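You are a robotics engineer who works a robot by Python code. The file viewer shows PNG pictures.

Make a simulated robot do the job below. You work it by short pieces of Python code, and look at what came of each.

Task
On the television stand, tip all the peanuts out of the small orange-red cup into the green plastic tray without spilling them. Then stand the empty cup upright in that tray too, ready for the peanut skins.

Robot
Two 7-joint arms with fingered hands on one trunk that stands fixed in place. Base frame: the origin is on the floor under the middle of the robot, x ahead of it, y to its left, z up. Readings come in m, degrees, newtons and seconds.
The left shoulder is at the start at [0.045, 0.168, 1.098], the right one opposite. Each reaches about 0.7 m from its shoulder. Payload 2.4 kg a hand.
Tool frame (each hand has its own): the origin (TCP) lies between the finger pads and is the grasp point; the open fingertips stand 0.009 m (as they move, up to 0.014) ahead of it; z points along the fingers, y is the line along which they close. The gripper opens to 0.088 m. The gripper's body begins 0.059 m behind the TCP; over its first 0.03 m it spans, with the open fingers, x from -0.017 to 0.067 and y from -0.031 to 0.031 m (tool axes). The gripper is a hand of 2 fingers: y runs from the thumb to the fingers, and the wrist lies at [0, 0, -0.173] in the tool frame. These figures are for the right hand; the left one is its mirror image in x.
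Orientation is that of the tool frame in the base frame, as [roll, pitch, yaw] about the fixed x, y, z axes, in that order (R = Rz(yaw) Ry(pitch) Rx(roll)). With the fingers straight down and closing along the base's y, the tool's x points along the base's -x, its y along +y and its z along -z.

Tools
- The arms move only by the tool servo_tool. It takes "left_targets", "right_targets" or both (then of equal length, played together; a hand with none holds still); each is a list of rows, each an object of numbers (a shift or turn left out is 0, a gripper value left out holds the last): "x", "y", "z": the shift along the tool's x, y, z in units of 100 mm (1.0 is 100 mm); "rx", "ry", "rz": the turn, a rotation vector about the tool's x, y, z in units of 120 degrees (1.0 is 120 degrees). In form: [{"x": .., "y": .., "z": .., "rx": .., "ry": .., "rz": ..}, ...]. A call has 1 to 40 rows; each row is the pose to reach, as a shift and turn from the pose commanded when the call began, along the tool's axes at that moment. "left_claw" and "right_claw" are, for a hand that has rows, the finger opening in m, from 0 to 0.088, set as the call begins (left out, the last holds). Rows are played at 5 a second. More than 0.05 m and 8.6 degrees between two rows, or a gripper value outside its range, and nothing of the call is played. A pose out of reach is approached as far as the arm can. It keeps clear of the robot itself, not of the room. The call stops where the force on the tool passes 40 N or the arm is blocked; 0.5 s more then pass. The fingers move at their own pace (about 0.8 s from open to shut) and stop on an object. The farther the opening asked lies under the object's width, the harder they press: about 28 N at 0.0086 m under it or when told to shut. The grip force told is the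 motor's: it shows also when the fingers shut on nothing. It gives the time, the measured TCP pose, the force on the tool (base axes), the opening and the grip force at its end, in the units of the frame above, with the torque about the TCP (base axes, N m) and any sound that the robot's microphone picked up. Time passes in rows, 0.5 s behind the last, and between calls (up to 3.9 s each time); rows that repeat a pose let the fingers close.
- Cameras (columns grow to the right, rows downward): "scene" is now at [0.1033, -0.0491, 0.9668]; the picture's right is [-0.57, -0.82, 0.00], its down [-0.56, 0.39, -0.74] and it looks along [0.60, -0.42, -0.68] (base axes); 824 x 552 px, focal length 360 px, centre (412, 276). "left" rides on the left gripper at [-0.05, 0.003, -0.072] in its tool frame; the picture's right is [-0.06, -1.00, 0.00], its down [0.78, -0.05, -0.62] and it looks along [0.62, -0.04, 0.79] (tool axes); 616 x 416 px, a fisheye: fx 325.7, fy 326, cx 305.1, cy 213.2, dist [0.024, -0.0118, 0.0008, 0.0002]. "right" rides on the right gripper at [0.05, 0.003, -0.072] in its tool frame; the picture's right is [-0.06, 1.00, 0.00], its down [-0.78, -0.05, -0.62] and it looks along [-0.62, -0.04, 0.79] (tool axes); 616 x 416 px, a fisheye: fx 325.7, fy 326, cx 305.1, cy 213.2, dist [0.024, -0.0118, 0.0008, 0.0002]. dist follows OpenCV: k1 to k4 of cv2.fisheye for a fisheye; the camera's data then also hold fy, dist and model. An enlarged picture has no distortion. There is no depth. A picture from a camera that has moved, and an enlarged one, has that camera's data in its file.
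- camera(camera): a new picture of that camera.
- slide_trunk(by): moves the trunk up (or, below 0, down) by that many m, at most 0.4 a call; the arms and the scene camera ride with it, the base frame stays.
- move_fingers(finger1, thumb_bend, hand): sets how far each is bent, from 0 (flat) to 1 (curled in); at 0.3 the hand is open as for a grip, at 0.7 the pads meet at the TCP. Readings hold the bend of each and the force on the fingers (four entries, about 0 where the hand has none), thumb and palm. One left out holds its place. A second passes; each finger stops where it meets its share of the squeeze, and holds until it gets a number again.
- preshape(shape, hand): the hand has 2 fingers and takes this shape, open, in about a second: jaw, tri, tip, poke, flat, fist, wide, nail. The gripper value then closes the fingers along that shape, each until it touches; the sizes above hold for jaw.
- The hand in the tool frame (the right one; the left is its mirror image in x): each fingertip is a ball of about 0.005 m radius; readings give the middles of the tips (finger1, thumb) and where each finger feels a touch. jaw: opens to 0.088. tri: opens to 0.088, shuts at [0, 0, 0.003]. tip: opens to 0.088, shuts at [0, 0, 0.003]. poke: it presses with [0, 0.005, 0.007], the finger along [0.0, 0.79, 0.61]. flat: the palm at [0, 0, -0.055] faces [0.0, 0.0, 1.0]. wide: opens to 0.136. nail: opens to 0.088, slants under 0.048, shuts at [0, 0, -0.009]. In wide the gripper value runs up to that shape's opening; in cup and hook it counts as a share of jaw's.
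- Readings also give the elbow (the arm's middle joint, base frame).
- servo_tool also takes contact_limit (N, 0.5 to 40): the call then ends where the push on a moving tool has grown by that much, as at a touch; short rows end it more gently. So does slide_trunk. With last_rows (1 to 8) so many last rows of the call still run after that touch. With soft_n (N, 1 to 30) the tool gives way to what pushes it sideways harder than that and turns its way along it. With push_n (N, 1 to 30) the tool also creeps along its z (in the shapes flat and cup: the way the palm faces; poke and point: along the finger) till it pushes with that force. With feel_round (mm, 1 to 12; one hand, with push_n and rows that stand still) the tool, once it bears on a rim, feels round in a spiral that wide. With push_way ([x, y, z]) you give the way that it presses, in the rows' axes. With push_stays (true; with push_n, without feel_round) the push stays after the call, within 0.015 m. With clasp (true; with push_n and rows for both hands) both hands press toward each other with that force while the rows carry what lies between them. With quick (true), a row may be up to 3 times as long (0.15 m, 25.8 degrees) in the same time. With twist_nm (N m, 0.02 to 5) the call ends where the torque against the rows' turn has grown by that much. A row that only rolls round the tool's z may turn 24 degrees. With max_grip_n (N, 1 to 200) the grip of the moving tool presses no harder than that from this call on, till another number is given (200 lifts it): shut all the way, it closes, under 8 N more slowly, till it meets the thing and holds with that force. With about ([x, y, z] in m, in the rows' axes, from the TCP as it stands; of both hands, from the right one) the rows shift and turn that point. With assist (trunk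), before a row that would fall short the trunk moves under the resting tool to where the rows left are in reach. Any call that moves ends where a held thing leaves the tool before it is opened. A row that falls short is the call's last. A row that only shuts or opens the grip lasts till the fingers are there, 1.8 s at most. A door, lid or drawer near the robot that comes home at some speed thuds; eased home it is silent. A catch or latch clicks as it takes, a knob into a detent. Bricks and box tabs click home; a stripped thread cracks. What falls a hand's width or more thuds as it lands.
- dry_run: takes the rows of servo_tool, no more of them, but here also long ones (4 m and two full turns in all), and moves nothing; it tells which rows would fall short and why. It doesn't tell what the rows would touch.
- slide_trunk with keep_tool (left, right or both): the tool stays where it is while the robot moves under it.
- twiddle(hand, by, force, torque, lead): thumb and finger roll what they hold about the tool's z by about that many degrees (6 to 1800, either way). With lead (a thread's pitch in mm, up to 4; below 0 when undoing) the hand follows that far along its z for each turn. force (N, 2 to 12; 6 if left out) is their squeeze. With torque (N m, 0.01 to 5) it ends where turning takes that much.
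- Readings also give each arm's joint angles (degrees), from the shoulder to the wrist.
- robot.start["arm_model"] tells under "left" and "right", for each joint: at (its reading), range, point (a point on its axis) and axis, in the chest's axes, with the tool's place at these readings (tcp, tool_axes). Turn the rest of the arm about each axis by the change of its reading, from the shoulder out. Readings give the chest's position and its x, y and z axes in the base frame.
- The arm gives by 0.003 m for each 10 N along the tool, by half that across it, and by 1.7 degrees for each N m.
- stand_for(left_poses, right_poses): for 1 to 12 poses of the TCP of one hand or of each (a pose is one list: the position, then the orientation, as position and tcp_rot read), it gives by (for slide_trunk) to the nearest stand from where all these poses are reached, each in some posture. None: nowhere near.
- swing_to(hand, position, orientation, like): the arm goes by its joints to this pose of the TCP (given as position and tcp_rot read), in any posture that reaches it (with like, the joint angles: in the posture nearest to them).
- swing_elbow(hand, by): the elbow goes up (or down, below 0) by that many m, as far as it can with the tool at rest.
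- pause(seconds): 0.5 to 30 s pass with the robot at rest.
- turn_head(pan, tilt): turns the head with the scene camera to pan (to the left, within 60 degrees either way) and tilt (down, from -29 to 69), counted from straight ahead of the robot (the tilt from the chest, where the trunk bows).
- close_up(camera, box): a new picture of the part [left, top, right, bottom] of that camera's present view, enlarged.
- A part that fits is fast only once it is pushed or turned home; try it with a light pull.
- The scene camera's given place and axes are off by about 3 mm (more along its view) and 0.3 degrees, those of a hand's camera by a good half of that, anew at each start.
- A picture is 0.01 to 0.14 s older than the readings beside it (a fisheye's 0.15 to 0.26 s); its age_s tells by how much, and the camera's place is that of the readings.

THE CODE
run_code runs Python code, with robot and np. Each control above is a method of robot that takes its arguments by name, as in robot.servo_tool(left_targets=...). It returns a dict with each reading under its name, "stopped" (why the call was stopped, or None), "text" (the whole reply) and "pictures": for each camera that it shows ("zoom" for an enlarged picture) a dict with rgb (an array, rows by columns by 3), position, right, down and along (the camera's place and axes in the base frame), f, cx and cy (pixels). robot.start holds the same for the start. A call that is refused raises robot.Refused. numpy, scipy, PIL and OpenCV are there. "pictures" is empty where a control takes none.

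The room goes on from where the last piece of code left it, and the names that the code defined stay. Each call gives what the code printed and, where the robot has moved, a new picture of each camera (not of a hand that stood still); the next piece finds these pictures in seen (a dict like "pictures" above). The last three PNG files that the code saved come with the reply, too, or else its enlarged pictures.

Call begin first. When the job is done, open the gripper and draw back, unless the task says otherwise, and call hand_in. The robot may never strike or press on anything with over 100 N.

Request:
begin()

```text
The code runs in /workdir/runs/start0.
time_s: 0.0
left_position: [0.358, -0.0252, 0.9664]
left_tcp_rot: [179.9, -0.1, -179.9]
left_ft_force: [0.5, -0.3, -0.5]
left_torque: [-0.01, 0.01, 0.03]
left_grip_width: 0.0879
left_grip_force: 0.2
left_shape: jaw
left_bend: [0.3, 0.3]
left_finger forces: [0.0, 0.0, 0.0, 0.0, 0.0, 0.0]
left_fingertips: [[-0.0001, 0.0484, 0.0023], [-0.0005, -0.0503, 0.0026]]
left_joint angles: [85.6, 14.2, -69.8, 103.1, -96.0, 109.3, -3.8]
left_elbow: [0.3108, 0.2075, 1.0592]
right_position: [0.1965, -0.2988, 0.8311]
right_tcp_rot: [179.9, 0.0, -179.9]
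right_ft_force: [1.0, -0.2, -0.4]
right_torque: [0.0, -0.01, 0.05]
right_grip_width: 0.0882
right_grip_force: 0.1
right_shape: jaw
right_bend: [0.3, 0.3]
right_finger forces: [0.0, 0.0, 0.0, 0.1, 0.1, 0.1]
right_fingertips: [[-0.0005, 0.0493, 0.0037], [0.0004, -0.0495, 0.0023]]
right_joint angles: [-1.9, 114.5, -36.9, 142.9, 67.3, -44.1, -34.3]
right_elbow: [0.0791, -0.4226, 1.1918]
trunk travel left (down, up): [-0.328, 0.522]
chest position: [0.0275, -0.0029, 1.1004]
chest axes: [[0.9949, 0.0001, -0.101], [0.0, 1.0, 0.0014], [0.101, -0.0014, 0.9949]]
head pan, tilt: [-35.0, 42.4]
at 0 s; pictures: scene, right, left
```

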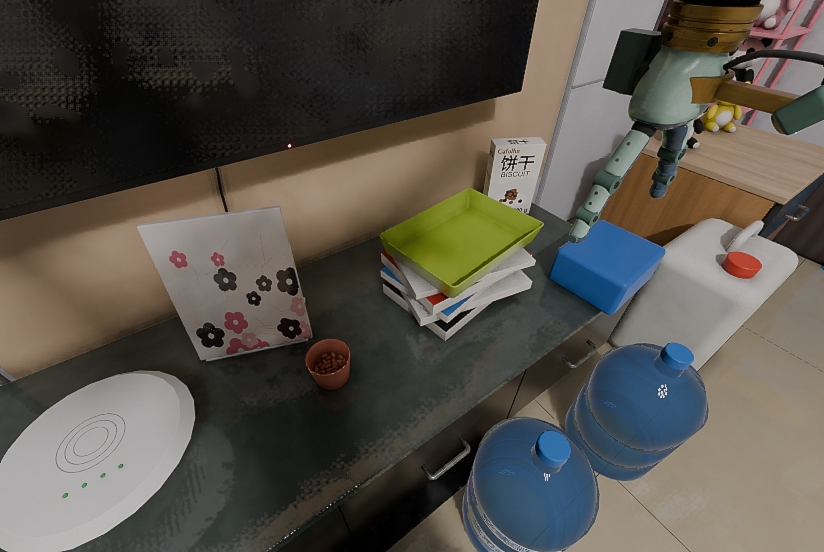

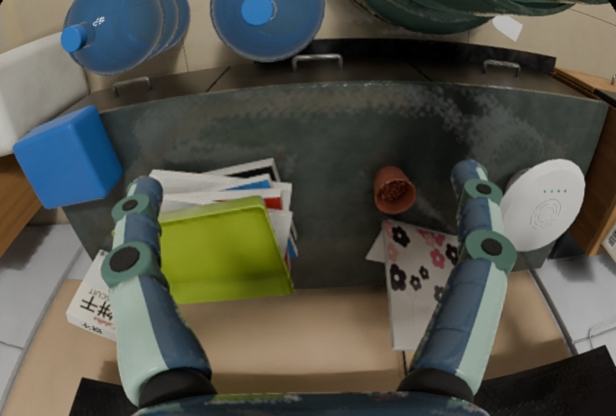

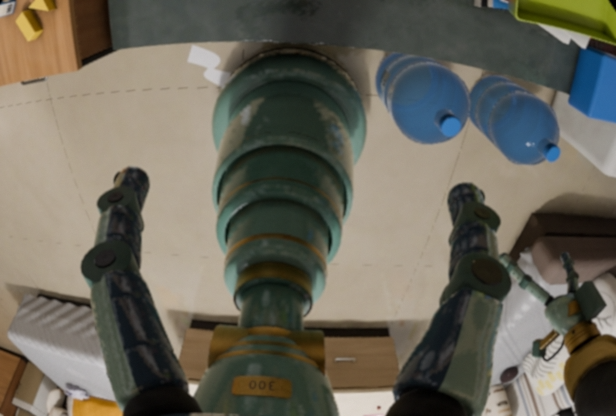

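```python
import json
print(robot.start.keys())
for k,p in robot.start['pictures'].items():
    print(k,{a:(b if a!='rgb' else b.shape) for a,b in p.items()})
print(robot.start['arm_model'])
z1=robot.close_up(camera='scene',box=[270,310,390,410])
z2=robot.close_up(camera='scene',box=[360,160,570,350])
z3=robot.close_up(camera='right',box=[340,140,450,240])
print(z1['text'])
for z in (z1,z2,z3):
    for k,p in z['pictures'].items():
        print(k,{a:(b if a!='rgb' else b.shape) for a,b in p.items()})
```

```text
dict_keys(['stopped', 'text', 'time_s', 'left_position', 'left_tcp_rot', 'left_ft_force', 'left_torque', 'left_grip_width', 'left_grip_force', 'left_shape', 'left_bend', 'left_finger forces', 'left_fingertips', 'left_joint angles', 'left_elbow', 'right_position', 'right_tcp_rot', 'right_ft_force', 'right_torque', 'right_grip_width', 'right_grip_force', 'right_shape', 'right_bend', 'right_finger forces', 'right_fingertips', 'right_joint angles', 'right_elbow', 'trunk travel left (down, up)', 'chest position', 'chest axes', 'head pan, tilt', 'pictures', 'arm_model'])
scene {'position': array([ 0.1033, -0.0491,  0.9668]), 'right': array([-5.732e-01, -8.194e-01,  6.000e-04]), 'down': array([-0.555 ,  0.3877, -0.7359]), 'along': array([ 0.6028, -0.4221, -0.677 ]), 'f': 359.8, 'cx': 412.0, 'cy': 276.0, 'age_s': 0.103, 'rgb': (552, 824, 3)}
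right {'position': array([ 0.1473, -0.2974,  0.9024]), 'right': array([ 6.010e-02,  9.981e-01, -2.000e-04]), 'down': array([ 0.7852, -0.0472,  0.6174]), 'along': array([ 0.6163, -0.0372, -0.7867]), 'f': 325.7, 'cx': 305.1, 'cy': 213.2, 'fy': 326.0, 'dist': array([ 0.024 , -0.0118,  0.0008,  0.0002]), 'model': 'fisheye', 'age_s': 0.19, 'rgb': (416, 616, 3)}
left {'position': array([ 0.4079, -0.0233,  1.0386]), 'right': array([ 0.0612, -0.9981, -0.0012]), 'down': array([-0.7836, -0.0488,  0.6192]), 'along': array([-0.6182, -0.0369, -0.7852]), 'f': 325.7, 'cx': 305.1, 'cy': 213.2, 'fy': 326.0, 'dist': array([ 0.024 , -0.0118,  0.0008,  0.0002]), 'model': 'fisheye', 'age_s': 0.22, 'rgb': (416, 616, 3)}
{'left': {'at': [85.58, 14.19, -69.81, 103.06, -95.98, 109.29, -3.83], 'range': [[-66.0, 170.0], [-23.0, 147.0], [-147.0, 147.0], [2.0, 144.0], [-164.0, 164.0], [-115.0, 115.0], [-172.0, 172.0]], 'point': [[0.0167, 0.1053, 0.0], [0.0167, 0.1694, -0.0001], [0.0951, 0.1892, -0.0059], [0.2851, 0.2106, -0.0106], [0.315, 0.1363, 0.0164], [0.32, -0.0234, 0.0734], [0.3257, -0.0235, 0.0187]], 'axis': [[-0.0001, -1.0, 0.0014], [0.0741, 0.0014, 0.9972], [-0.9669, -0.2449, 0.0722], [0.0147, -0.3359, -0.9418], [-0.0299, 0.9413, -0.3362], [0.9925, 0.068, 0.102], [-0.1023, 0.0012, 0.9948]], 'slides': [False, False, False, False, False, False, False], 'tcp': [0.3377, -0.0236, -0.0987], 'tool_axes': [[-0.9948, -0.0011, -0.1023], [-0.001, 1.0, -0.0013], [0.1023, -0.0012, -0.9948]]}, 'right': {'at': [-1.85, 114.48, -36.92, 142.87, 67.33, -44.12, -34.28], 'range': [[-66.0, 170.0], [-23.0, 147.0], [-147.0, 147.0], [2.0, 144.0], [-164.0, 164.0], [-115.0, 115.0], [-172.0, 172.0]], 'point': [[0.0166, -0.1022, 0.0003], [0.0166, -0.1663, 0.0004], [0.0176, -0.24, 0.0341], [0.0414, -0.4191, 0.0971], [0.0957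, -0.3937, 0.0376], [0.1743, -0.2963, -0.077], [0.1799, -0.2964, -0.1317]], 'axis': [[-0.0001, -1.0, 0.0014], [-0.9996, 0.0002, 0.0293], [0.012, -0.9095, 0.4155], [0.6219, 0.3322, 0.7092], [0.463, 0.5744, -0.6751], [0.8225, -0.5623, 0.0857], [0.1024, -0.0018, -0.9947]], 'slides': [False, False, False, False, False, False, False], 'tcp': [0.192, -0.2966, -0.2492], 'tool_axes': [[-0.9947, -0.0011, -0.1024], [-0.0009, 1.0, -0.0019], [0.1024, -0.0018, -0.9947]]}}
5.52 times; it has an f, cx and cy of its own
zoom {'position': array([ 0.1033, -0.0491,  0.9668]), 'right': array([-5.732e-01, -8.194e-01,  6.000e-04]), 'down': array([-0.555 ,  0.3877, -0.7359]), 'along': array([ 0.6028, -0.4221, -0.677 ]), 'f': 1986.2, 'cx': 864.6, 'cy': -187.7, 'age_s': 0.103, 'rgb': (552, 824, 3)}
zoom {'position': array([ 0.1033, -0.0491,  0.9668]), 'right': array([-5.732e-01, -8.194e-01,  6.000e-04]), 'down': array([-0.555 ,  0.3877, -0.7359]), 'along': array([ 0.6028, -0.4221, -0.677 ]), 'f': 1045.4, 'cx': 258.0, 'cy': 337.0, 'age_s': 0.103, 'rgb': (552, 824, 3)}
zoom {'position': array([ 0.1473, -0.2974,  0.9024]), 'right': array([ 6.010e-02,  9.981e-01, -2.000e-04]), 'down': array([ 0.7852, -0.0472,  0.6174]), 'along': array([ 0.6163, -0.0372, -0.7867]), 'f': 1641.4, 'cx': -176.9, 'cy': 435.4, 'age_s': 0.19, 'rgb': (616, 616, 3)}
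at 0 s; pictures: 002_zoom.png, 003_zoom.png, 004_zoom.png
```

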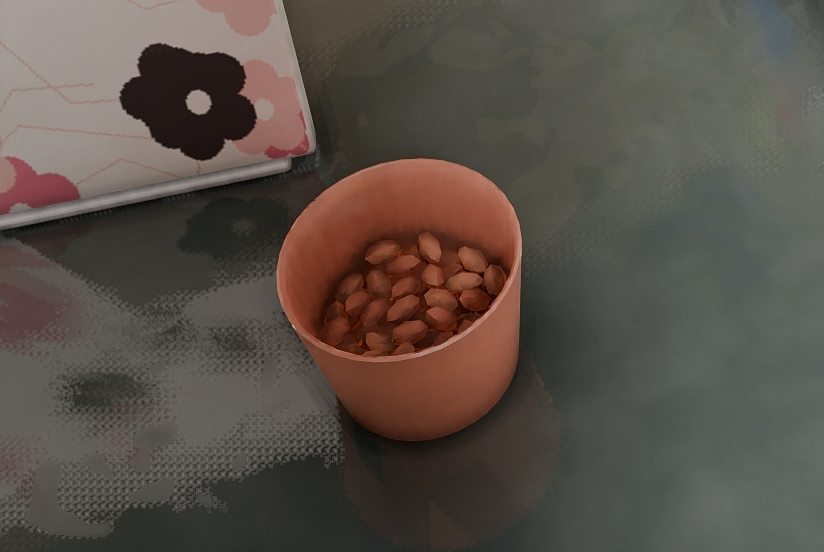

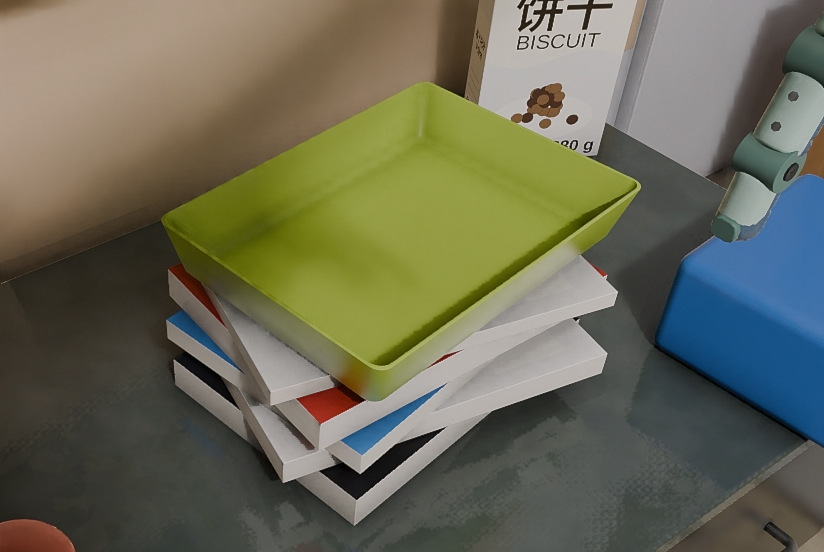

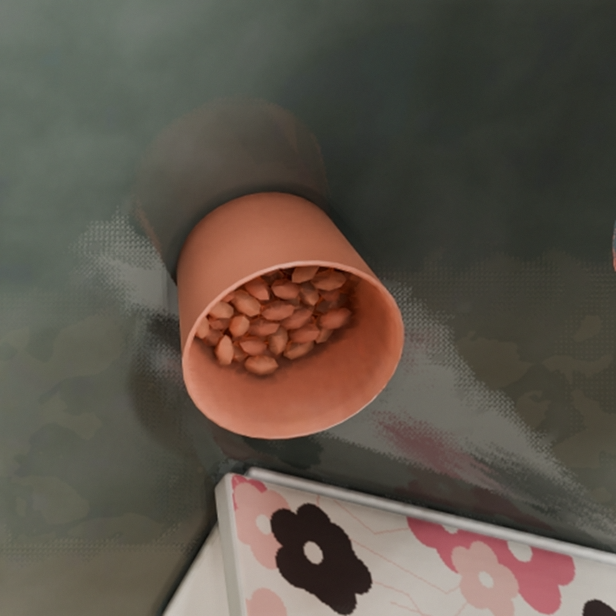

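```python
import cv2
from scipy.optimize import least_squares
from scipy.spatial.transform import Rotation as Rot
from PIL import Image
np.set_printoptions(precision=4,suppress=True)
def ray(p,u,v):
    x=(u-p['cx'])/p['f']; y=(v-p['cy'])/p.get('fy',p['f'])
    if p.get('model')=='fisheye':
        td=np.hypot(x,y); k=p['dist']; t=td
        for _ in range(20):
            t=td/(1+k[0]*t**2+k[1]*t**4+k[2]*t**6+k[3]*t**8)
        s=np.tan(t)/td if td>1e-9 else 1
        x*=s;y*=s
    d=np.array(p['right'])*x+np.array(p['down'])*y+np.array(p['along'])
    return np.array(p['position']),d/np.linalg.norm(d)
def proj(p,X):
    X=np.atleast_2d(X)-p['position']
    x=X@p['right'];y=X@p['down'];z=X@p['along']
    if p.get('model')=='fisheye':
        r=np.hypot(x,y);t=np.arctan2(r,z);k=p['dist']
        td=t*(1+k[0]*t**2+k[1]*t**4+k[2]*t**6+k[3]*t**8)
        return np.c_[p['cx']+p['f']*td*x/r,p['cy']+p['fy']*td*y/r]
    return np.c_[p['cx']+p['f']*x/z,p['cy']+p['f']*y/z]
def tri(*obs):
    A=np.zeros((3,3));b=np.zeros(3);rs=[]
    for p,u,v in obs:
        o,d=ray(p,u,v);M=np.eye(3)-np.outer(d,d);A+=M;b+=M@o;rs.append((o,M))
    X=np.linalg.solve(A,b)
    return X,[round(float(np.linalg.norm(M@(X-o))),4) for o,M in rs]
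def onz(p,u,v,z):
    o,d=ray(p,u,v);return o+d*(z-o[2])/d[2]
Z1=z1['pictures']['zoom'];Z2=z2['pictures']['zoom'];Z3=z3['pictures']['zoom']
S0=robot.start['pictures']['scene'];R0=robot.start['pictures']['right']
rim1=[(277,272),(290,226),(330,186),(370,166),(420,158),(470,170),(505,197),(522,243),(512,287),(470,332),(420,356),(375,362),(320,348),(290,316)]
rim3=[(183,365),(196,322),(230,288),(270,267),(315,261),(360,270),(393,295),(404,330),(393,372),(355,412),(310,433),(270,438),(220,427),(193,400)]
def res(q):
    out=[]
    for p,pts in((Z1,rim1),(Z3,rim3)):
        for u,v in pts:
            X=onz(p,u,v,q[2]);out.append(np.hypot(X[0]-q[0],X[1]-q[1])-q[3])
    return out
r=least_squares(res,[0.45,-0.17,0.55,0.035]);print(r.x,np.abs(r.fun).max())
z4=robot.close_up(camera='right',box=[130,140,320,320]);Z4=z4['pictures']['zoom']
z5=robot.close_up(camera='left',box=[466,0,616,120]);Z5=z5['pictures']['zoom']
```

```text
[ 0.1265 -0.1806  0.9308  0.1255] 0.002616164002990598
at 0 s; pictures: 005_zoom.png, 006_zoom.png
```

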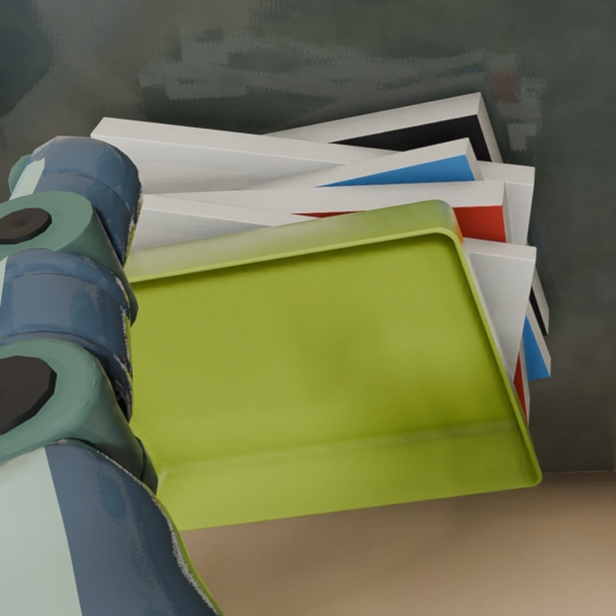

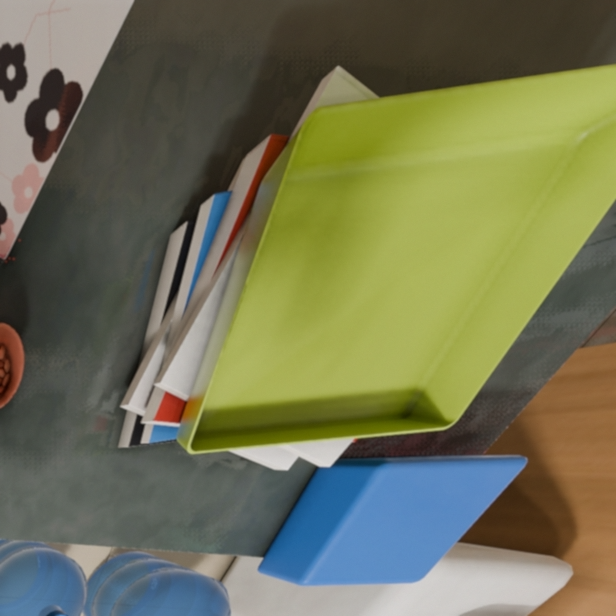

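```python
print(tri((Z1,400,260),(Z3,293,350)))
X0=tri((Z1,400,260),(Z3,293,350))[0]
r=least_squares(res,[*X0,0.035],bounds=([0.2,-0.4,0.3,0.01],[0.7,0.1,0.7,0.06]));print(r.x,np.abs(r.fun).max())
print('tray near-left',tri((Z2,380,369),(Z4,455,231),(Z5,190,452)))
print('tray far-left',tri((Z2,162,218),(Z4,542,484),(Z5,315,109)))
print('tray near-right',tri((Z2,641,185),(Z5,453,427)))
print('book corner bottom',tri((Z2,355,524),(Z4,480,93)))
print('book corner top',tri((Z2,357,500),(Z4,477,116)))
print('picture corner',tri((Z1,290,168),(Z3,250,470)))
print('flower',tri((Z1,199,102),(Z3,314,552)))
```

```text
(array([ 0.5097, -0.1444,  0.4042]), [0.0015, 0.0015])
[ 0.5102 -0.1451  0.4056  0.0404] 0.002461610233287205
tray near-left (array([ 0.4345, -0.3756,  0.5184]), [0.0027, 0.0023, 0.0029])
tray far-left (array([ 0.6491, -0.3481,  0.5149]), [0.0019, 0.0024, 0.0027])
tray near-right (array([ 0.4747, -0.6618,  0.5213]), [0.0023, 0.0023])
book corner bottom (array([ 0.4461, -0.3769,  0.348 ]), [0.0017, 0.0017])
book corner top (array([ 0.4472, -0.377 ,  0.3754]), [0.0011, 0.0011])
picture corner (array([ 0.6158, -0.1378,  0.3453]), [0.0012, 0.0012])
flower (array([ 0.6324, -0.1166,  0.3828]), [0.0018, 0.0018])
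at 0 s; pictures: none, as the robot has not moved
```

```python
L0=robot.start['pictures']['left']
print('cap1',tri((S0,553,446),(R0,257,10),(L0,451,126)))
print('cap2',tri((S0,678,354),(R0,71,39),(L0,552,153)))
print('TV corner',tri((S0,521,94),(R0,82,378)))
print('calendar top right',tri((S0,280,207),(R0,393,349)))
print('biscuit',tri((S0,546,143),(R0,66,318)))
for uv in [(360,486),(525,368),(270,550)]: print('front edge',onz(S0,*uv,0.345))
for uv in [(330,255),(100,345),(545,212)]: print('back edge',onz(S0,*uv,0.345))
for uv in [(205,360),(310,340),(195,400),(160,372)]: print('things',onz(S0,*uv,0.345))
print('tray far right',onz(Z2,424,82,0.518))
for uv in [(0,218),(289,146),(521,94)]:
    o,d=ray(S0,*uv);print('TV bottom at x=.68',o+d*(0.68-o[0])/d[0])
print(robot.stand_for(right_poses=[[0.51,-0.145,0.385,180,-55,0]]))
```

```text
cap1 (array([ 0.1667, -0.3687,  0.3855]), [0.003, 0.0021, 0.001])
cap2 (array([ 0.1423, -0.7041,  0.3877]), [0.0019, 0.002, 0.0009])
TV corner (array([ 0.7395, -0.8257,  0.6954]), [0.0015, 0.0015])
calendar top right (array([ 0.6796, -0.1718,  0.6299]), [0.0008, 0.0008])
biscuit (array([ 0.6819, -0.8959,  0.5751]), [0.002, 0.002])
front edge [ 0.3065 -0.0926  0.345 ]
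front edge [ 0.3052 -0.4663  0.345 ]
front edge [0.3075 0.0496 0.345 ]
back edge [ 0.8542 -0.302   0.345 ]
back edge [0.8578 0.2265 0.345 ]
back edge [ 0.661  -0.9535  0.345 ]
things [0.6913 0.0533 0.345 ]
things [ 0.6162 -0.1421  0.345 ]
things [0.6091 0.0883 0.345 ]
things [0.7126 0.1325 0.345 ]
tray far right [ 0.6872 -0.6327  0.518 ]
TV bottom at x=.68 [0.68   0.1449 0.7277]
TV bottom at x=.68 [ 0.68   -0.2119  0.7294]
TV bottom at x=.68 [ 0.68   -0.753   0.7194]
{'stopped': None, 'text': 'by: -0.3', 'by': -0.3, 'pictures': {}}
at 0 s; pictures: scene
```

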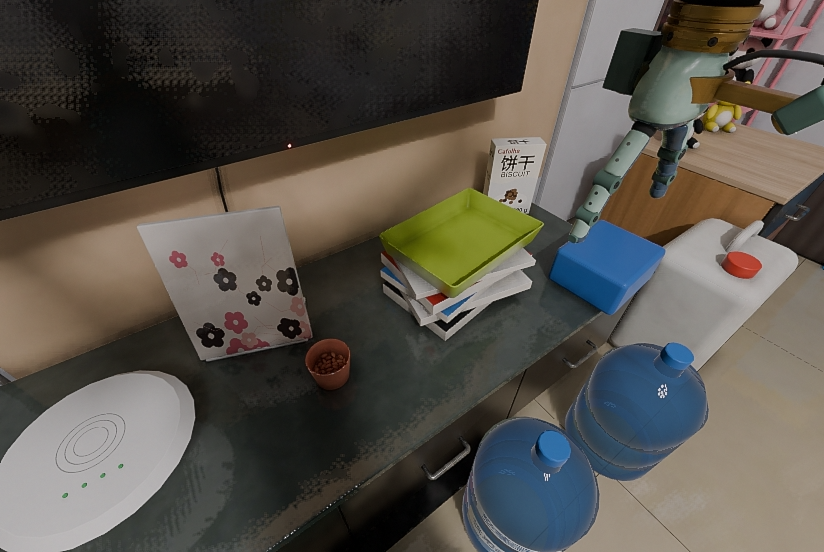

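```python
def Rm(rpy): return Rot.from_euler('xyz',rpy,degrees=True).as_matrix()
def rpy(R): return Rot.from_matrix(R).as_euler('xyz',degrees=True)
ST=dict(robot.start)
def upd(r):
    for k,v in r.items():
        if k!='pictures': ST[k]=v
    return r
def show(r,h='right'):
    print('stopped:',r.get('stopped'))
    for k in ['time_s']+[h+'_'+s for s in('position','tcp_rot','ft_force','torque','grip_width','grip_force','joint angles','elbow','finger forces')]+['chest position']:
        if k in r: print(' ',k,r[k])
    for k in r:
        if 'sound' in k or 'touch' in k or 'heard' in k: print(' ',k,r[k])
def pose(h): return np.array(ST[h+'_position']),Rm(ST[h+'_tcp_rot'])
def rows_from(p0,R0,poses):
    out=[]
    for p,R in poses:
        s=R0.T@(np.array(p)-p0)*10; w=Rot.from_matrix(R0.T@R).as_rotvec(degrees=True)/120
        out.append(dict(x=float(s[0]),y=float(s[1]),z=float(s[2]),rx=float(w[0]),ry=float(w[1]),rz=float(w[2])))
    return out
def line(p0,R0,p1,R1,step=0.025,ang=6,n=None):
    w=Rot.from_matrix(R0.T@R1).as_rotvec()
    if n is None: n=int(max(1,np.ceil(np.linalg.norm(p1-p0)/step),np.ceil(np.degrees(np.linalg.norm(w))/ang)))
    return [(p0+(p1-p0)*t,R0@Rot.from_rotvec(w*t).as_matrix()) for t in np.arange(1,n+1)/n]
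p0,Rl=pose('left')
rows=rows_from(p0,Rl,line(p0,Rl,np.array([0.36,0.2,0.98]),Rl))
print(robot.dry_run(left_targets=rows)['text'])
r=upd(robot.servo_tool(left_targets=rows));show(r,'left')
r=upd(robot.slide_trunk(by=-0.15));print(r['text'])
```

```text
every row is in reach
left fingertips at the last pose, as now bent (base frame): [[0.358, 0.249, 0.977], [0.358, 0.15, 0.977]]
stopped: None
  time_s 3.2
  left_position [0.3555, 0.1988, 0.9802]
  left_tcp_rot [179.9, -0.1, -179.9]
  left_ft_force [0.0, 0.7, 0.5]
  left_torque [-0.03, -0.02, 0.01]
  left_grip_width 0.0879
  left_grip_force 0.0
  left_joint angles [96.9, 60.9, -77.6, 118.0, -83.3, 101.5, -32.2]
  left_elbow [0.2032, 0.3918, 1.1003]
  left_finger forces [0.0, 0.0, 0.1, 0.1, 0.0, 0.0]
  chest position [0.028, -0.0002, 1.0943]
time_s: 5.5
left_position: [0.3567, 0.1995, 0.8303]
left_tcp_rot: [179.9, -0.2, -179.9]
left_ft_force: [-0.9, 0.0, -0.9]
left_torque: [-0.02, -0.04, 0.02]
left_grip_width: 0.0879
left_grip_force: 0.0
left_shape: jaw
left_bend: [0.3, 0.3]
left_finger forces: [0.1, 0.1, 0.1, 0.0, 0.0, 0.0]
left_fingertips: [[-0.0001, 0.0484, 0.0023], [-0.0005, -0.0503, 0.0026]]
left_joint angles: [82.2, 59.4, -51.5, 124.3, -86.3, 113.2, -27.7]
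left_elbow: [0.2242, 0.3886, 0.9034]
right_position: [0.1958, -0.2987, 0.6676]
right_tcp_rot: [-180.0, -4.7, -180.0]
right_ft_force: [-1.1, 0.5, 0.1]
right_torque: [0.02, -0.02, -0.03]
right_grip_width: 0.0882
right_grip_force: 0.1
right_shape: jaw
right_bend: [0.3, 0.3]
right_finger forces: [0.1, 0.1, 0.0, 0.0, 0.1, 0.0]
right_fingertips: [[-0.0005, 0.0493, 0.0037], [0.0002, -0.0502, 0.0027]]
right_joint angles: [-0.3, 117.7, -38.5, 144.3, 66.8, -41.1, -33.2]
right_elbow: [0.1177, -0.4138, 1.0457]
trunk travel left (down, up): [-0.173, 0.677]
chest position: [0.0548, -0.0006, 0.9453]
chest axes: [[0.9778, 0.0001, -0.2094], [0.0, 1.0, 0.0003], [0.2094, -0.0003, 0.9778]]
head pan, tilt: [-35.0, 42.4]
at 6 s; pictures: scene, right, left
```

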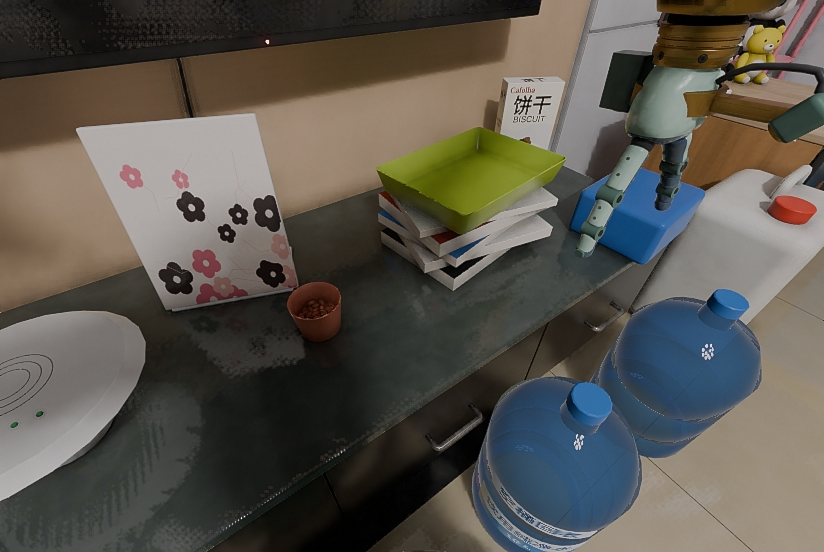

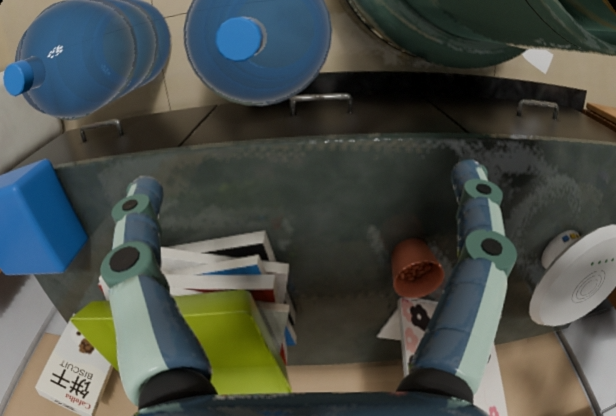

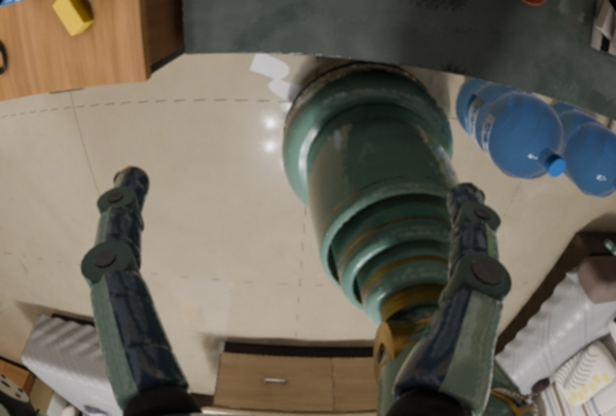

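```python
S1=seen['scene'];R1=seen['right']
AM=robot.start['arm_model']['right']
def fk(q,chest=None,links=False):
    if chest is None: chest=(np.array(ST['chest position']),np.array(ST['chest axes']).T)
    R=np.eye(3);t=np.zeros(3);pts=[]
    for i in range(7):
        a=np.array(AM['axis'][i]);a=a/np.linalg.norm(a);c=np.array(AM['point'][i])
        pts.append(R@c+t)
        Ri=Rot.from_rotvec(a*np.radians(q[i]-AM['at'][i])).as_matrix()
        t=R@(c-Ri@c)+t;R=R@Ri
    p=R@np.array(AM['tcp'])+t;Rt=R@np.array(AM['tool_axes']).T
    cp,cR=chest
    if links: return cp+cR@p,cR@Rt,np.array([cp+cR@x for x in pts])
    return cp+cR@p,cR@Rt
p,R,L=fk(ST['right_joint angles'],links=True);print(p,rpy(R),L)
A1=robot.close_up(camera='scene',box=[265,270,365,350])['pictures']['zoom']
A2=robot.close_up(camera='scene',box=[560,0,824,270])['pictures']['zoom']
A3=robot.close_up(camera='right',box=[375,225,460,310])['pictures']['zoom']
```

```text
[ 0.1921 -0.2978  0.6701] [-179.9462   -4.602  -179.9941] [[ 0.0711 -0.1028  0.9421]
 [ 0.0711 -0.1669  0.9422]
 [ 0.0791 -0.2386  0.9791]
 [ 0.1156 -0.4141  1.0459]
 [ 0.1554 -0.3908  0.9752]
 [ 0.206  -0.2977  0.8427]
 [ 0.2016 -0.2977  0.7879]]
at 6 s; pictures: 013_zoom.png, 014_zoom.png, 015_zoom.png
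```

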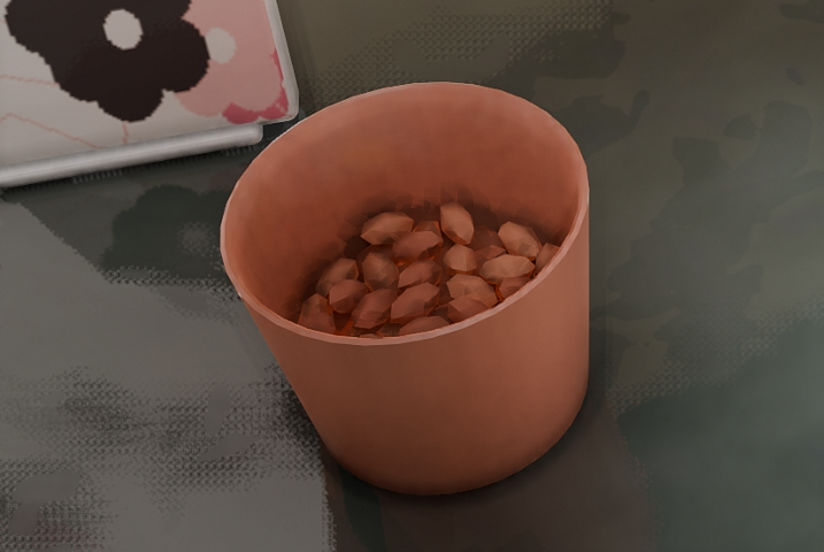

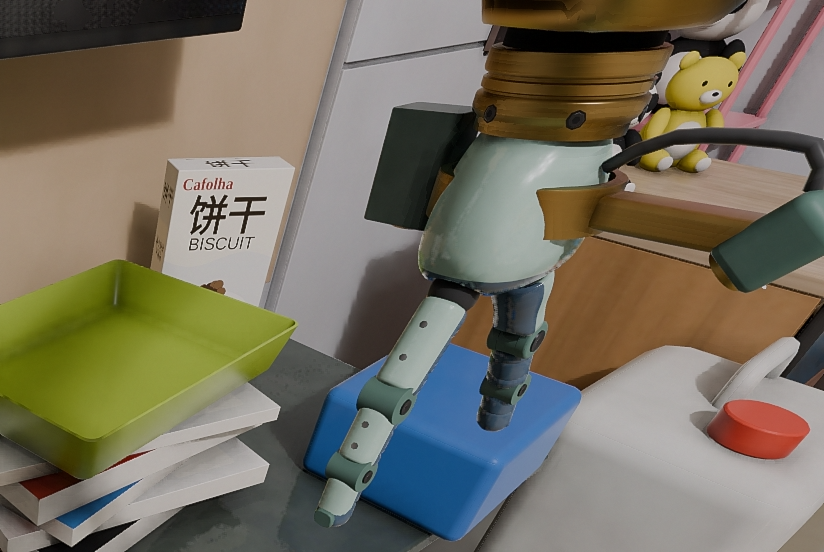

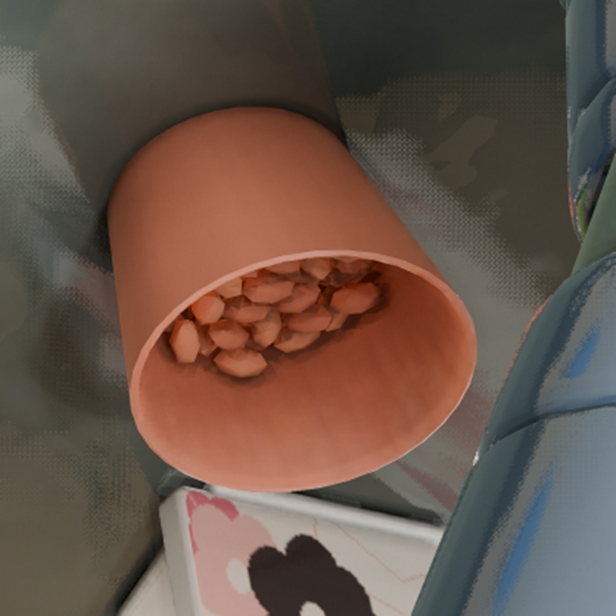

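```python
rimA1=[(221,238),(232,197),(270,146),(320,111),(380,89),(440,83),(500,92),(555,120),(583,160),(588,200),(560,255),(500,307),(430,338),(370,345),(300,335),(245,296)]
rimA3=[(131,400),(140,355),(175,309),(230,273),(290,254),(340,250),(400,260),(450,289),(476,340),(463,395),(420,443),(360,476),(280,490),(210,482),(155,452)]
def fitrim(views,x0):
    def res(q):
        out=[]
        for p,pts in views:
            for u,v in pts:
                X=onz(p,u,v,q[2]);out.append(np.hypot(X[0]-q[0],X[1]-q[1])-q[3])
        return out
    r=least_squares(res,x0,bounds=([0.2,-0.8,0.3,0.01],[0.8,0.1,0.7,0.06]));return r.x,np.abs(r.fun).max()
print(fitrim([(Z1,rim1),(Z3,rim3),(A1,rimA1),(A3,rimA3)],[0.51,-0.145,0.405,0.04]))
print(fitrim([(Z1,rim1),(A1,rimA1)],[0.51,-0.145,0.405,0.04]))
print(fitrim([(Z3,rim3),(A3,rimA3)],[0.51,-0.145,0.405,0.04]))
for z in (0.40,0.405,0.41,0.415):
  for p,pts in [(Z1,rim1),(Z3,rim3),(A1,rimA1),(A3,rimA3)]:
    X=np.array([onz(p,u,v,z) for u,v in pts])
    r=least_squares(lambda q:np.hypot(X[:,0]-q[0],X[:,1]-q[1])-q[2],[.51,-.145,.04]);print(z,r.x,round(np.abs(r.fun).max(),4))
footA1=[(330,455),(360,478),(400,491),(440,494),(490,485),(540,460),(575,425)]
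footA3=[(112,190),(140,150),(190,119),(250,107),(300,114),(335,138)]
for z in (0.335,0.34,0.345,0.35):
  for p,pts in [(A1,footA1),(A3,footA3)]:
    X=np.array([onz(p,u,v,z) for u,v in pts])
    r=least_squares(lambda q:np.hypot(X[:,0]-q[0],X[:,1]-q[1])-q[2],[.51,-.145,.03]);print('foot',z,r.x,round(np.abs(r.fun).max(),4))
# finger geometry in the tool's x=0 plane
p,R=pose('right')
def ontool(cam,u,v,x=0):
    o,d=ray(cam,u,v);o=R.T@(o-p);d=R.T@d
    return o+d*(x-o[0])/d[0]
for n,uv in dict(f_tip=(146,185),f_j2=(131,205),f_j1=(125,259),f_in_tip=(162,190),f_in2=(160,240),f_in1=(168,290),f_in0=(212,378),t_tip=(468,170),t_j2=(484,189),t_j1=(491,246),t_in_tip=(452,178),t_in2=(459,230),t_in1=(452,275),t_in0=(408,375)).items():
    print(n,ontool(R1,*uv),ontool(R1,*uv,0.008))
```

```text
(array([ 0.5096, -0.1454,  0.4075,  0.0403]), np.float64(0.0033730046415996404))
(array([ 0.5073, -0.144 ,  0.4124,  0.0399]), np.float64(0.0008479751582490397))
(array([ 0.5037, -0.1474,  0.412 ,  0.0396]), np.float64(0.0009113269665588578))
0.4 [ 0.5163 -0.146   0.041 ] 0.0009
0.4 [ 0.5123 -0.1434  0.0406] 0.0008
0.4 [ 0.5196 -0.1471  0.041 ] 0.0006
0.4 [ 0.5165 -0.1423  0.041 ] 0.0004
0.405 [ 0.5127 -0.1452  0.0406] 0.0009
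0.405 [ 0.5086 -0.145   0.0402] 0.0007
0.405 [ 0.5146 -0.1459  0.0405] 0.0006
0.405 [ 0.5112 -0.1446  0.0404] 0.0004
0.41 [ 0.509  -0.1443  0.0402] 0.0009
0.41 [ 0.505  -0.1465  0.0398] 0.0007
0.41 [ 0.5097 -0.1447  0.04  ] 0.0006
0.41 [ 0.5059 -0.1468  0.0398] 0.0004
0.415 [ 0.5054 -0.1435  0.0399] 0.0009
0.415 [ 0.5014 -0.148   0.0394] 0.0007
0.415 [ 0.5047 -0.1435  0.0395] 0.0006
0.415 [ 0.5006 -0.1491  0.0392] 0.0004
foot 0.335 [ 0.5215 -0.1485  0.0345] 0.0002
foot 0.335 [ 0.5174 -0.142   0.0326] 0.0003
foot 0.34 [ 0.5172 -0.1474  0.0341] 0.0002
foot 0.34 [ 0.5129 -0.1439  0.0322] 0.0003
foot 0.345 [ 0.5129 -0.1464  0.0338] 0.0002
foot 0.345 [ 0.5085 -0.1458  0.0318] 0.0002
foot 0.35 [ 0.5086 -0.1453  0.0334] 0.0002
foot 0.35 [ 0.504  -0.1477  0.0314] 0.0002
f_tip [ 0.     -0.0518  0.0086] [ 0.008  -0.0431 -0.0046]
f_j2 [ 0.     -0.0526 -0.002 ] [ 0.008  -0.0437 -0.0134]
f_j1 [ 0.     -0.0441 -0.0242] [ 0.008  -0.0366 -0.032 ]
f_in_tip [ 0.     -0.0445  0.0049] [ 0.008  -0.0369 -0.0077]
f_in2 [ 0.     -0.0366 -0.0177] [ 0.008  -0.0303 -0.0266]
f_in1 [ 0.     -0.0293 -0.0332] [ 0.008  -0.0242 -0.0395]
f_in0 [ 0.     -0.0161 -0.0518] [ 0.008  -0.0131 -0.0551]
t_tip [0.     0.049  0.0076] [ 0.008   0.0414 -0.0054]
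t_j2 [ 0.      0.0497 -0.0028] [ 0.008   0.042  -0.0141]
t_j1 [ 0.      0.0413 -0.0251] [ 0.008   0.0349 -0.0328]
t_in_tip [0.     0.0418 0.0033] [ 0.008   0.0353 -0.009 ]
t_in2 [ 0.      0.0352 -0.019 ] [ 0.008   0.0298 -0.0277]
t_in1 [ 0.      0.0288 -0.0323] [ 0.008   0.0244 -0.0388]
t_in0 [ 0.      0.0153 -0.0522] [ 0.008   0.0132 -0.0554]
at 6 s; pictures: none, as the robot has not moved
```

```python
p0,R0_=pose('right')
rows=rows_from(p0,R0_,line(p0,R0_,np.array([0.36,-0.30,0.80]),Rm([180,0,180])))
print(robot.dry_run(right_targets=rows)['text'])
r=upd(robot.servo_tool(right_targets=rows));show(r)
r=upd(robot.slide_trunk(by=-0.15));print(r['text'])
```

```text
every row is in reach
right fingertips at the last pose, as now bent (base frame): [[0.359, -0.251, 0.796], [0.359, -0.35, 0.797]]
stopped: None
  time_s 8.3
  right_position [0.3589, -0.302, 0.7999]
  right_tcp_rot [179.7, -0.5, 180.0]
  right_ft_force [-0.4, 0.0, 0.8]
  right_torque [0.01, -0.01, -0.03]
  right_grip_width 0.0882
  right_grip_force 0.1
  right_joint angles [-6.4, 125.5, 4.4, 117.6, 115.4, -61.5, -61.8]
  right_elbow [0.146, -0.3845, 1.0862]
  right_finger forces [0.1, 0.0, 0.1, 0.0, 0.0, 0.0]
  chest position [0.0552, -0.0005, 0.9455]
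time_s: 10.7
left_position: [0.358, 0.1987, 0.68]
left_tcp_rot: [179.9, -0.2, 180.0]
left_ft_force: [-0.1, 0.6, 0.2]
left_torque: [0.0, -0.02, 0.02]
left_grip_width: 0.0879
left_grip_force: 0.3
left_shape: jaw
left_bend: [0.3, 0.3]
left_finger forces: [0.0, 0.0, 0.0, 0.0, 0.1, 0.0]
left_fingertips: [[-0.0001, 0.0484, 0.0023], [-0.0005, -0.0503, 0.0026]]
left_joint angles: [86.2, 62.0, -43.9, 133.2, -81.8, 115.2, -21.6]
left_elbow: [0.2471, 0.4006, 0.7475]
right_position: [0.3591, -0.2996, 0.6502]
right_tcp_rot: [179.7, -0.4, 180.0]
right_ft_force: [-0.8, -0.9, -0.2]
right_torque: [0.0, -0.01, -0.02]
right_grip_width: 0.0882
right_grip_force: 0.1
right_shape: jaw
right_bend: [0.3, 0.3]
right_finger forces: [0.0, 0.0, 0.1, 0.1, 0.0, 0.0]
right_fingertips: [[-0.0005, 0.0493, 0.0037], [0.0002, -0.0502, 0.0027]]
right_joint angles: [15.5, 105.8, 5.3, 126.5, 102.8, -80.5, -53.2]
right_elbow: [0.1435, -0.426, 0.8595]
trunk travel left (down, up): [-0.023, 0.827]
chest position: [0.092, -0.0014, 0.7941]
chest axes: [[0.9325, 0.0001, -0.361], [0.0, 1.0, 0.0003], [0.361, -0.0003, 0.9325]]
head pan, tilt: [-35.0, 42.4]
at 11 s; pictures: scene, right, left
```

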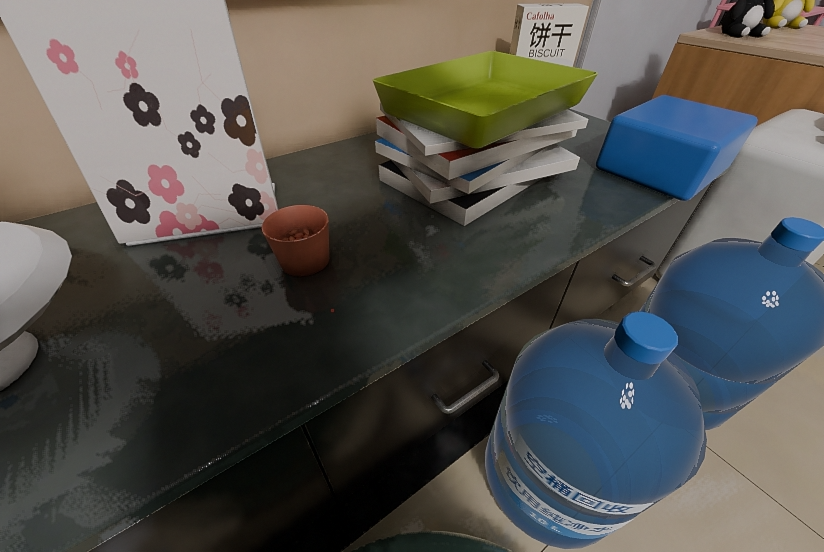

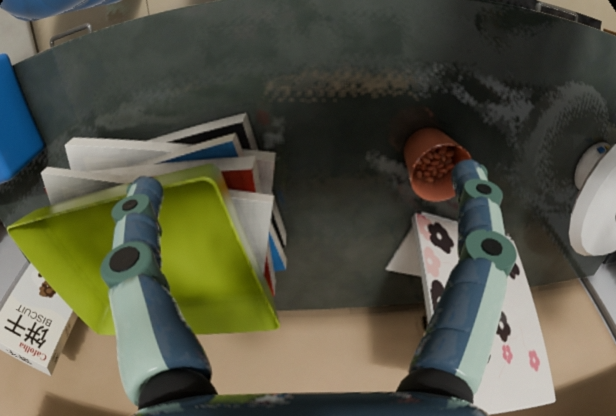

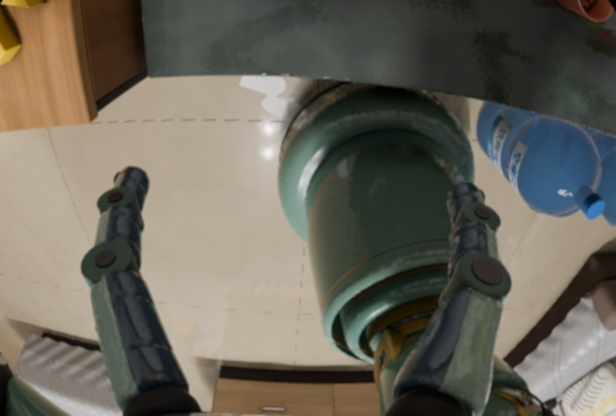

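```python
S2=seen['scene'];R2=seen['right']
ims=[]
def fing(r): print(r['right_shape'],r['right_grip_width'],r['right_bend'],r['right_fingertips'])
r=upd(robot.preshape(shape='wide',hand='right'));fing(r)
ims.append(robot.camera(camera='right')['pictures']['right'])
for w in (0.10,0.072):
    r=upd(robot.servo_tool(right_targets=[{}]*4,right_claw=w));fing(r)
    ims.append(robot.camera(camera='right')['pictures']['right'])
for sh in ('jaw','tip','nail'):
    r=upd(robot.preshape(shape=sh,hand='right'));fing(r)
    r=upd(robot.servo_tool(right_targets=[{}]*4,right_claw=0.072));fing(r)
    ims.append(robot.camera(camera='right')['pictures']['right'])
Image.fromarray(np.vstack([np.hstack([i['rgb'] for i in ims[:3]]),np.hstack([i['rgb'] for i in ims[3:]])])).save('shapes.png')
r=upd(robot.preshape(shape='jaw',hand='right'))
```

```text
wide 0.1335 [0.0, 0.18] [[-0.0006, 0.07, -0.0107], [-0.0003, -0.0699, -0.0114]]
wide 0.0983 [0.23, 0.24] [[-0.0005, 0.0539, -0.0001], [0.0001, -0.0558, -0.0015]]
wide 0.0706 [0.37, 0.38] [[0.0, 0.0405, 0.0042], [0.0009, -0.0408, 0.0031]]
jaw 0.0873 [0.29, 0.31] [[0.0, 0.05, 0.0031], [0.0006, -0.049, 0.0037]]
jaw 0.071 [0.38, 0.38] [[0.0003, 0.0408, 0.0042], [-0.0001, -0.0422, 0.0033]]
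tip 0.0876 [0.3, 0.3] [[-0.0004, 0.0486, 0.0032], [0.0008, -0.0494, 0.0029]]
tip 0.0716 [0.37, 0.38] [[0.0004, 0.0408, 0.0035], [0.0, -0.0413, 0.0035]]
nail 0.0877 [0.3, 0.3] [[-0.0006, 0.0484, 0.004], [0.0, -0.0492, 0.0028]]
nail 0.0719 [0.38, 0.38] [[-0.0001, 0.0409, 0.0048], [-0.0007, -0.0411, 0.0026]]
at 25 s; pictures: scene, shapes.png
```

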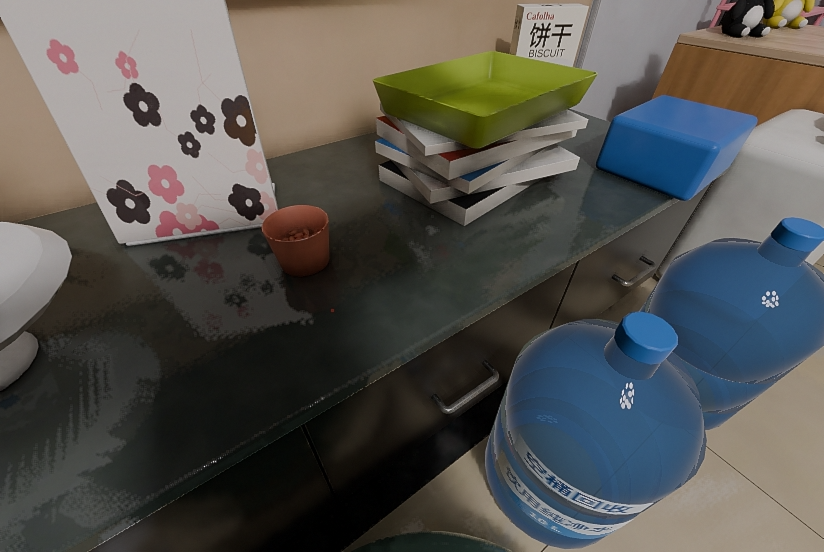

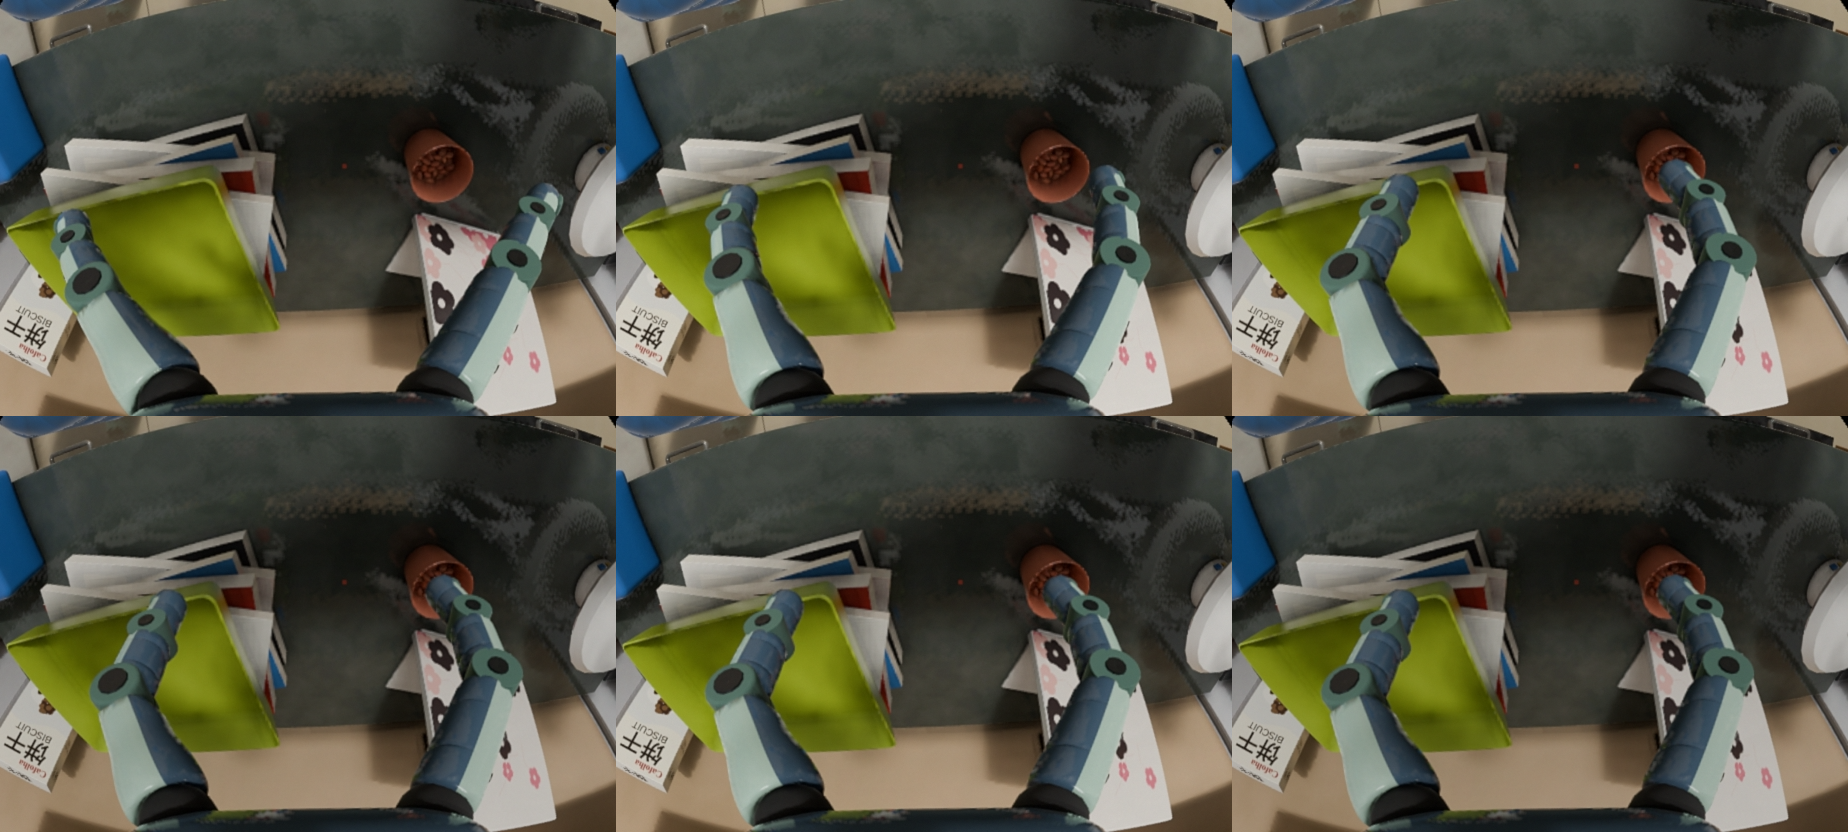

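```python
p,R=pose('right')
c=ims[3]
for n,uv in dict(j1=(112,265),j2=(147,204),j1b=(498,249),j2b=(473,188)).items(): print(n,ontool(c,*uv,0.008))
for n,uv in dict(tip_in=(186,190),in2=(177,225),in1=(158,275),in0=(206,370),tipb=(431,175),in2b=(445,215),in1b=(463,265)).items(): print(n,ontool(c,*uv,0.0))
RNG=np.array(AM['range'])
def ik(p,R,q0,chest=None,w=0.0003):
    def f(q):
        pp,RR=fk(q,chest)
        return np.r_[pp-p,0.2*Rot.from_matrix(R.T@RR).as_rotvec(),w*np.radians(q-q0)]
    q0=np.clip(q0,RNG[:,0]+3.1,RNG[:,1]-3.1)
    r=least_squares(f,q0,bounds=(RNG[:,0]+3,RNG[:,1]-3),x_scale=50,max_nfev=60)
    return r.x,np.linalg.norm(r.fun[:6])
def Rg(yaw,th):
    # camera on top, fingers along yaw, pitched th down
    a=np.radians(th)
    z=np.array([np.cos(a),0,-np.sin(a)]);x=np.array([np.sin(a),0,np.cos(a)]);y=np.cross(z,x)
    return Rot.from_euler('z',yaw,degrees=True).as_matrix()@np.c_[x,y,z]
rng=np.random.default_rng(0)
for name,p,R in [('grasp',[0.51,-0.146,0.383],Rg(5,30)),('place',[0.54,-0.58,0.52],Rg(-40,30))]:
    print(name,rpy(R))
    for i in range(10):
        q,e=ik(np.array(p),R,rng.uniform(RNG[:,0],RNG[:,1]))
        if e<0.002: print(np.round(q),round(e,4),fk(q,links=True)[2][3])
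```

```text
j1 [ 0.008  -0.039  -0.0327]
j2 [ 0.008  -0.0389 -0.0126]
j1b [ 0.008   0.0355 -0.0327]
j2b [ 0.008   0.0386 -0.0127]
tip_in [ 0.     -0.0361  0.0047]
in2 [ 0.     -0.0337 -0.0112]
in1 [ 0.     -0.0331 -0.0281]
in0 [ 0.     -0.0175 -0.0492]
tipb [0.     0.0352 0.0061]
in2b [ 0.      0.033  -0.0123]
in1b [ 0.      0.0316 -0.0288]
grasp [180. -60.   5.]
[  80.   37. -121.   90.  155.   56.   37.] 0.0 [ 0.2972 -0.3125  0.6579]
[  20.  -20.   21.   90. -155.   32. -142.] 0.0 [ 0.1286 -0.0847  0.5303]
[  18.  -12.   11.   90. -161.   28. -125.] 0.0 [ 0.1185 -0.1174  0.5214]
[  18.  -12.   12.   90. -161.   29. -126.] 0.0 [ 0.1189 -0.1157  0.5218]
[  18.  -14.   13.   90. -159.   29. -129.] 0.0 [ 0.1203 -0.1099  0.5231]
[  66.   41.  -99.   90.  -29.  -50. -157.] 0.0 [ 0.2606 -0.3257  0.6285]
[  58.   42.  -89.   90.  -30.  -47. -164.] 0.0 [ 0.2424 -0.3269  0.614 ]
[ 22.  21. -27.  90. 161.  29. -45.] 0.0 [ 0.1367 -0.2537  0.5321]
place [180. -60. -40.]
[-63. 141. -15.  57. -15. -23. -67.] 0.0 [ 0.3146 -0.3439  0.7835]
[ 58.  65. -49.  57.  18. -27. 160.] 0.0 [ 0.2029 -0.403   0.691 ]
[  51.   61.  -35.   57. -161.   28.  -30.] 0.0005 [ 0.1999 -0.3974  0.6761]
[109.  26. 140.  57. 161.  28. 150.] 0.0006 [ 0.3424 -0.3013  0.7579]
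[109.  26. 140.  57. 161.  28. 150.] 0.0006 [ 0.3424 -0.3014  0.758 ]
[  87.   68. -100.   57.   14.  -23. -169.] 0.0 [ 0.2218 -0.4081  0.7331]
[ 65.  67. -63.  57.  17. -26. 169.] 0.0 [ 0.207  -0.4062  0.7039]
at 25 s; pictures: none, as the robot has not moved
```

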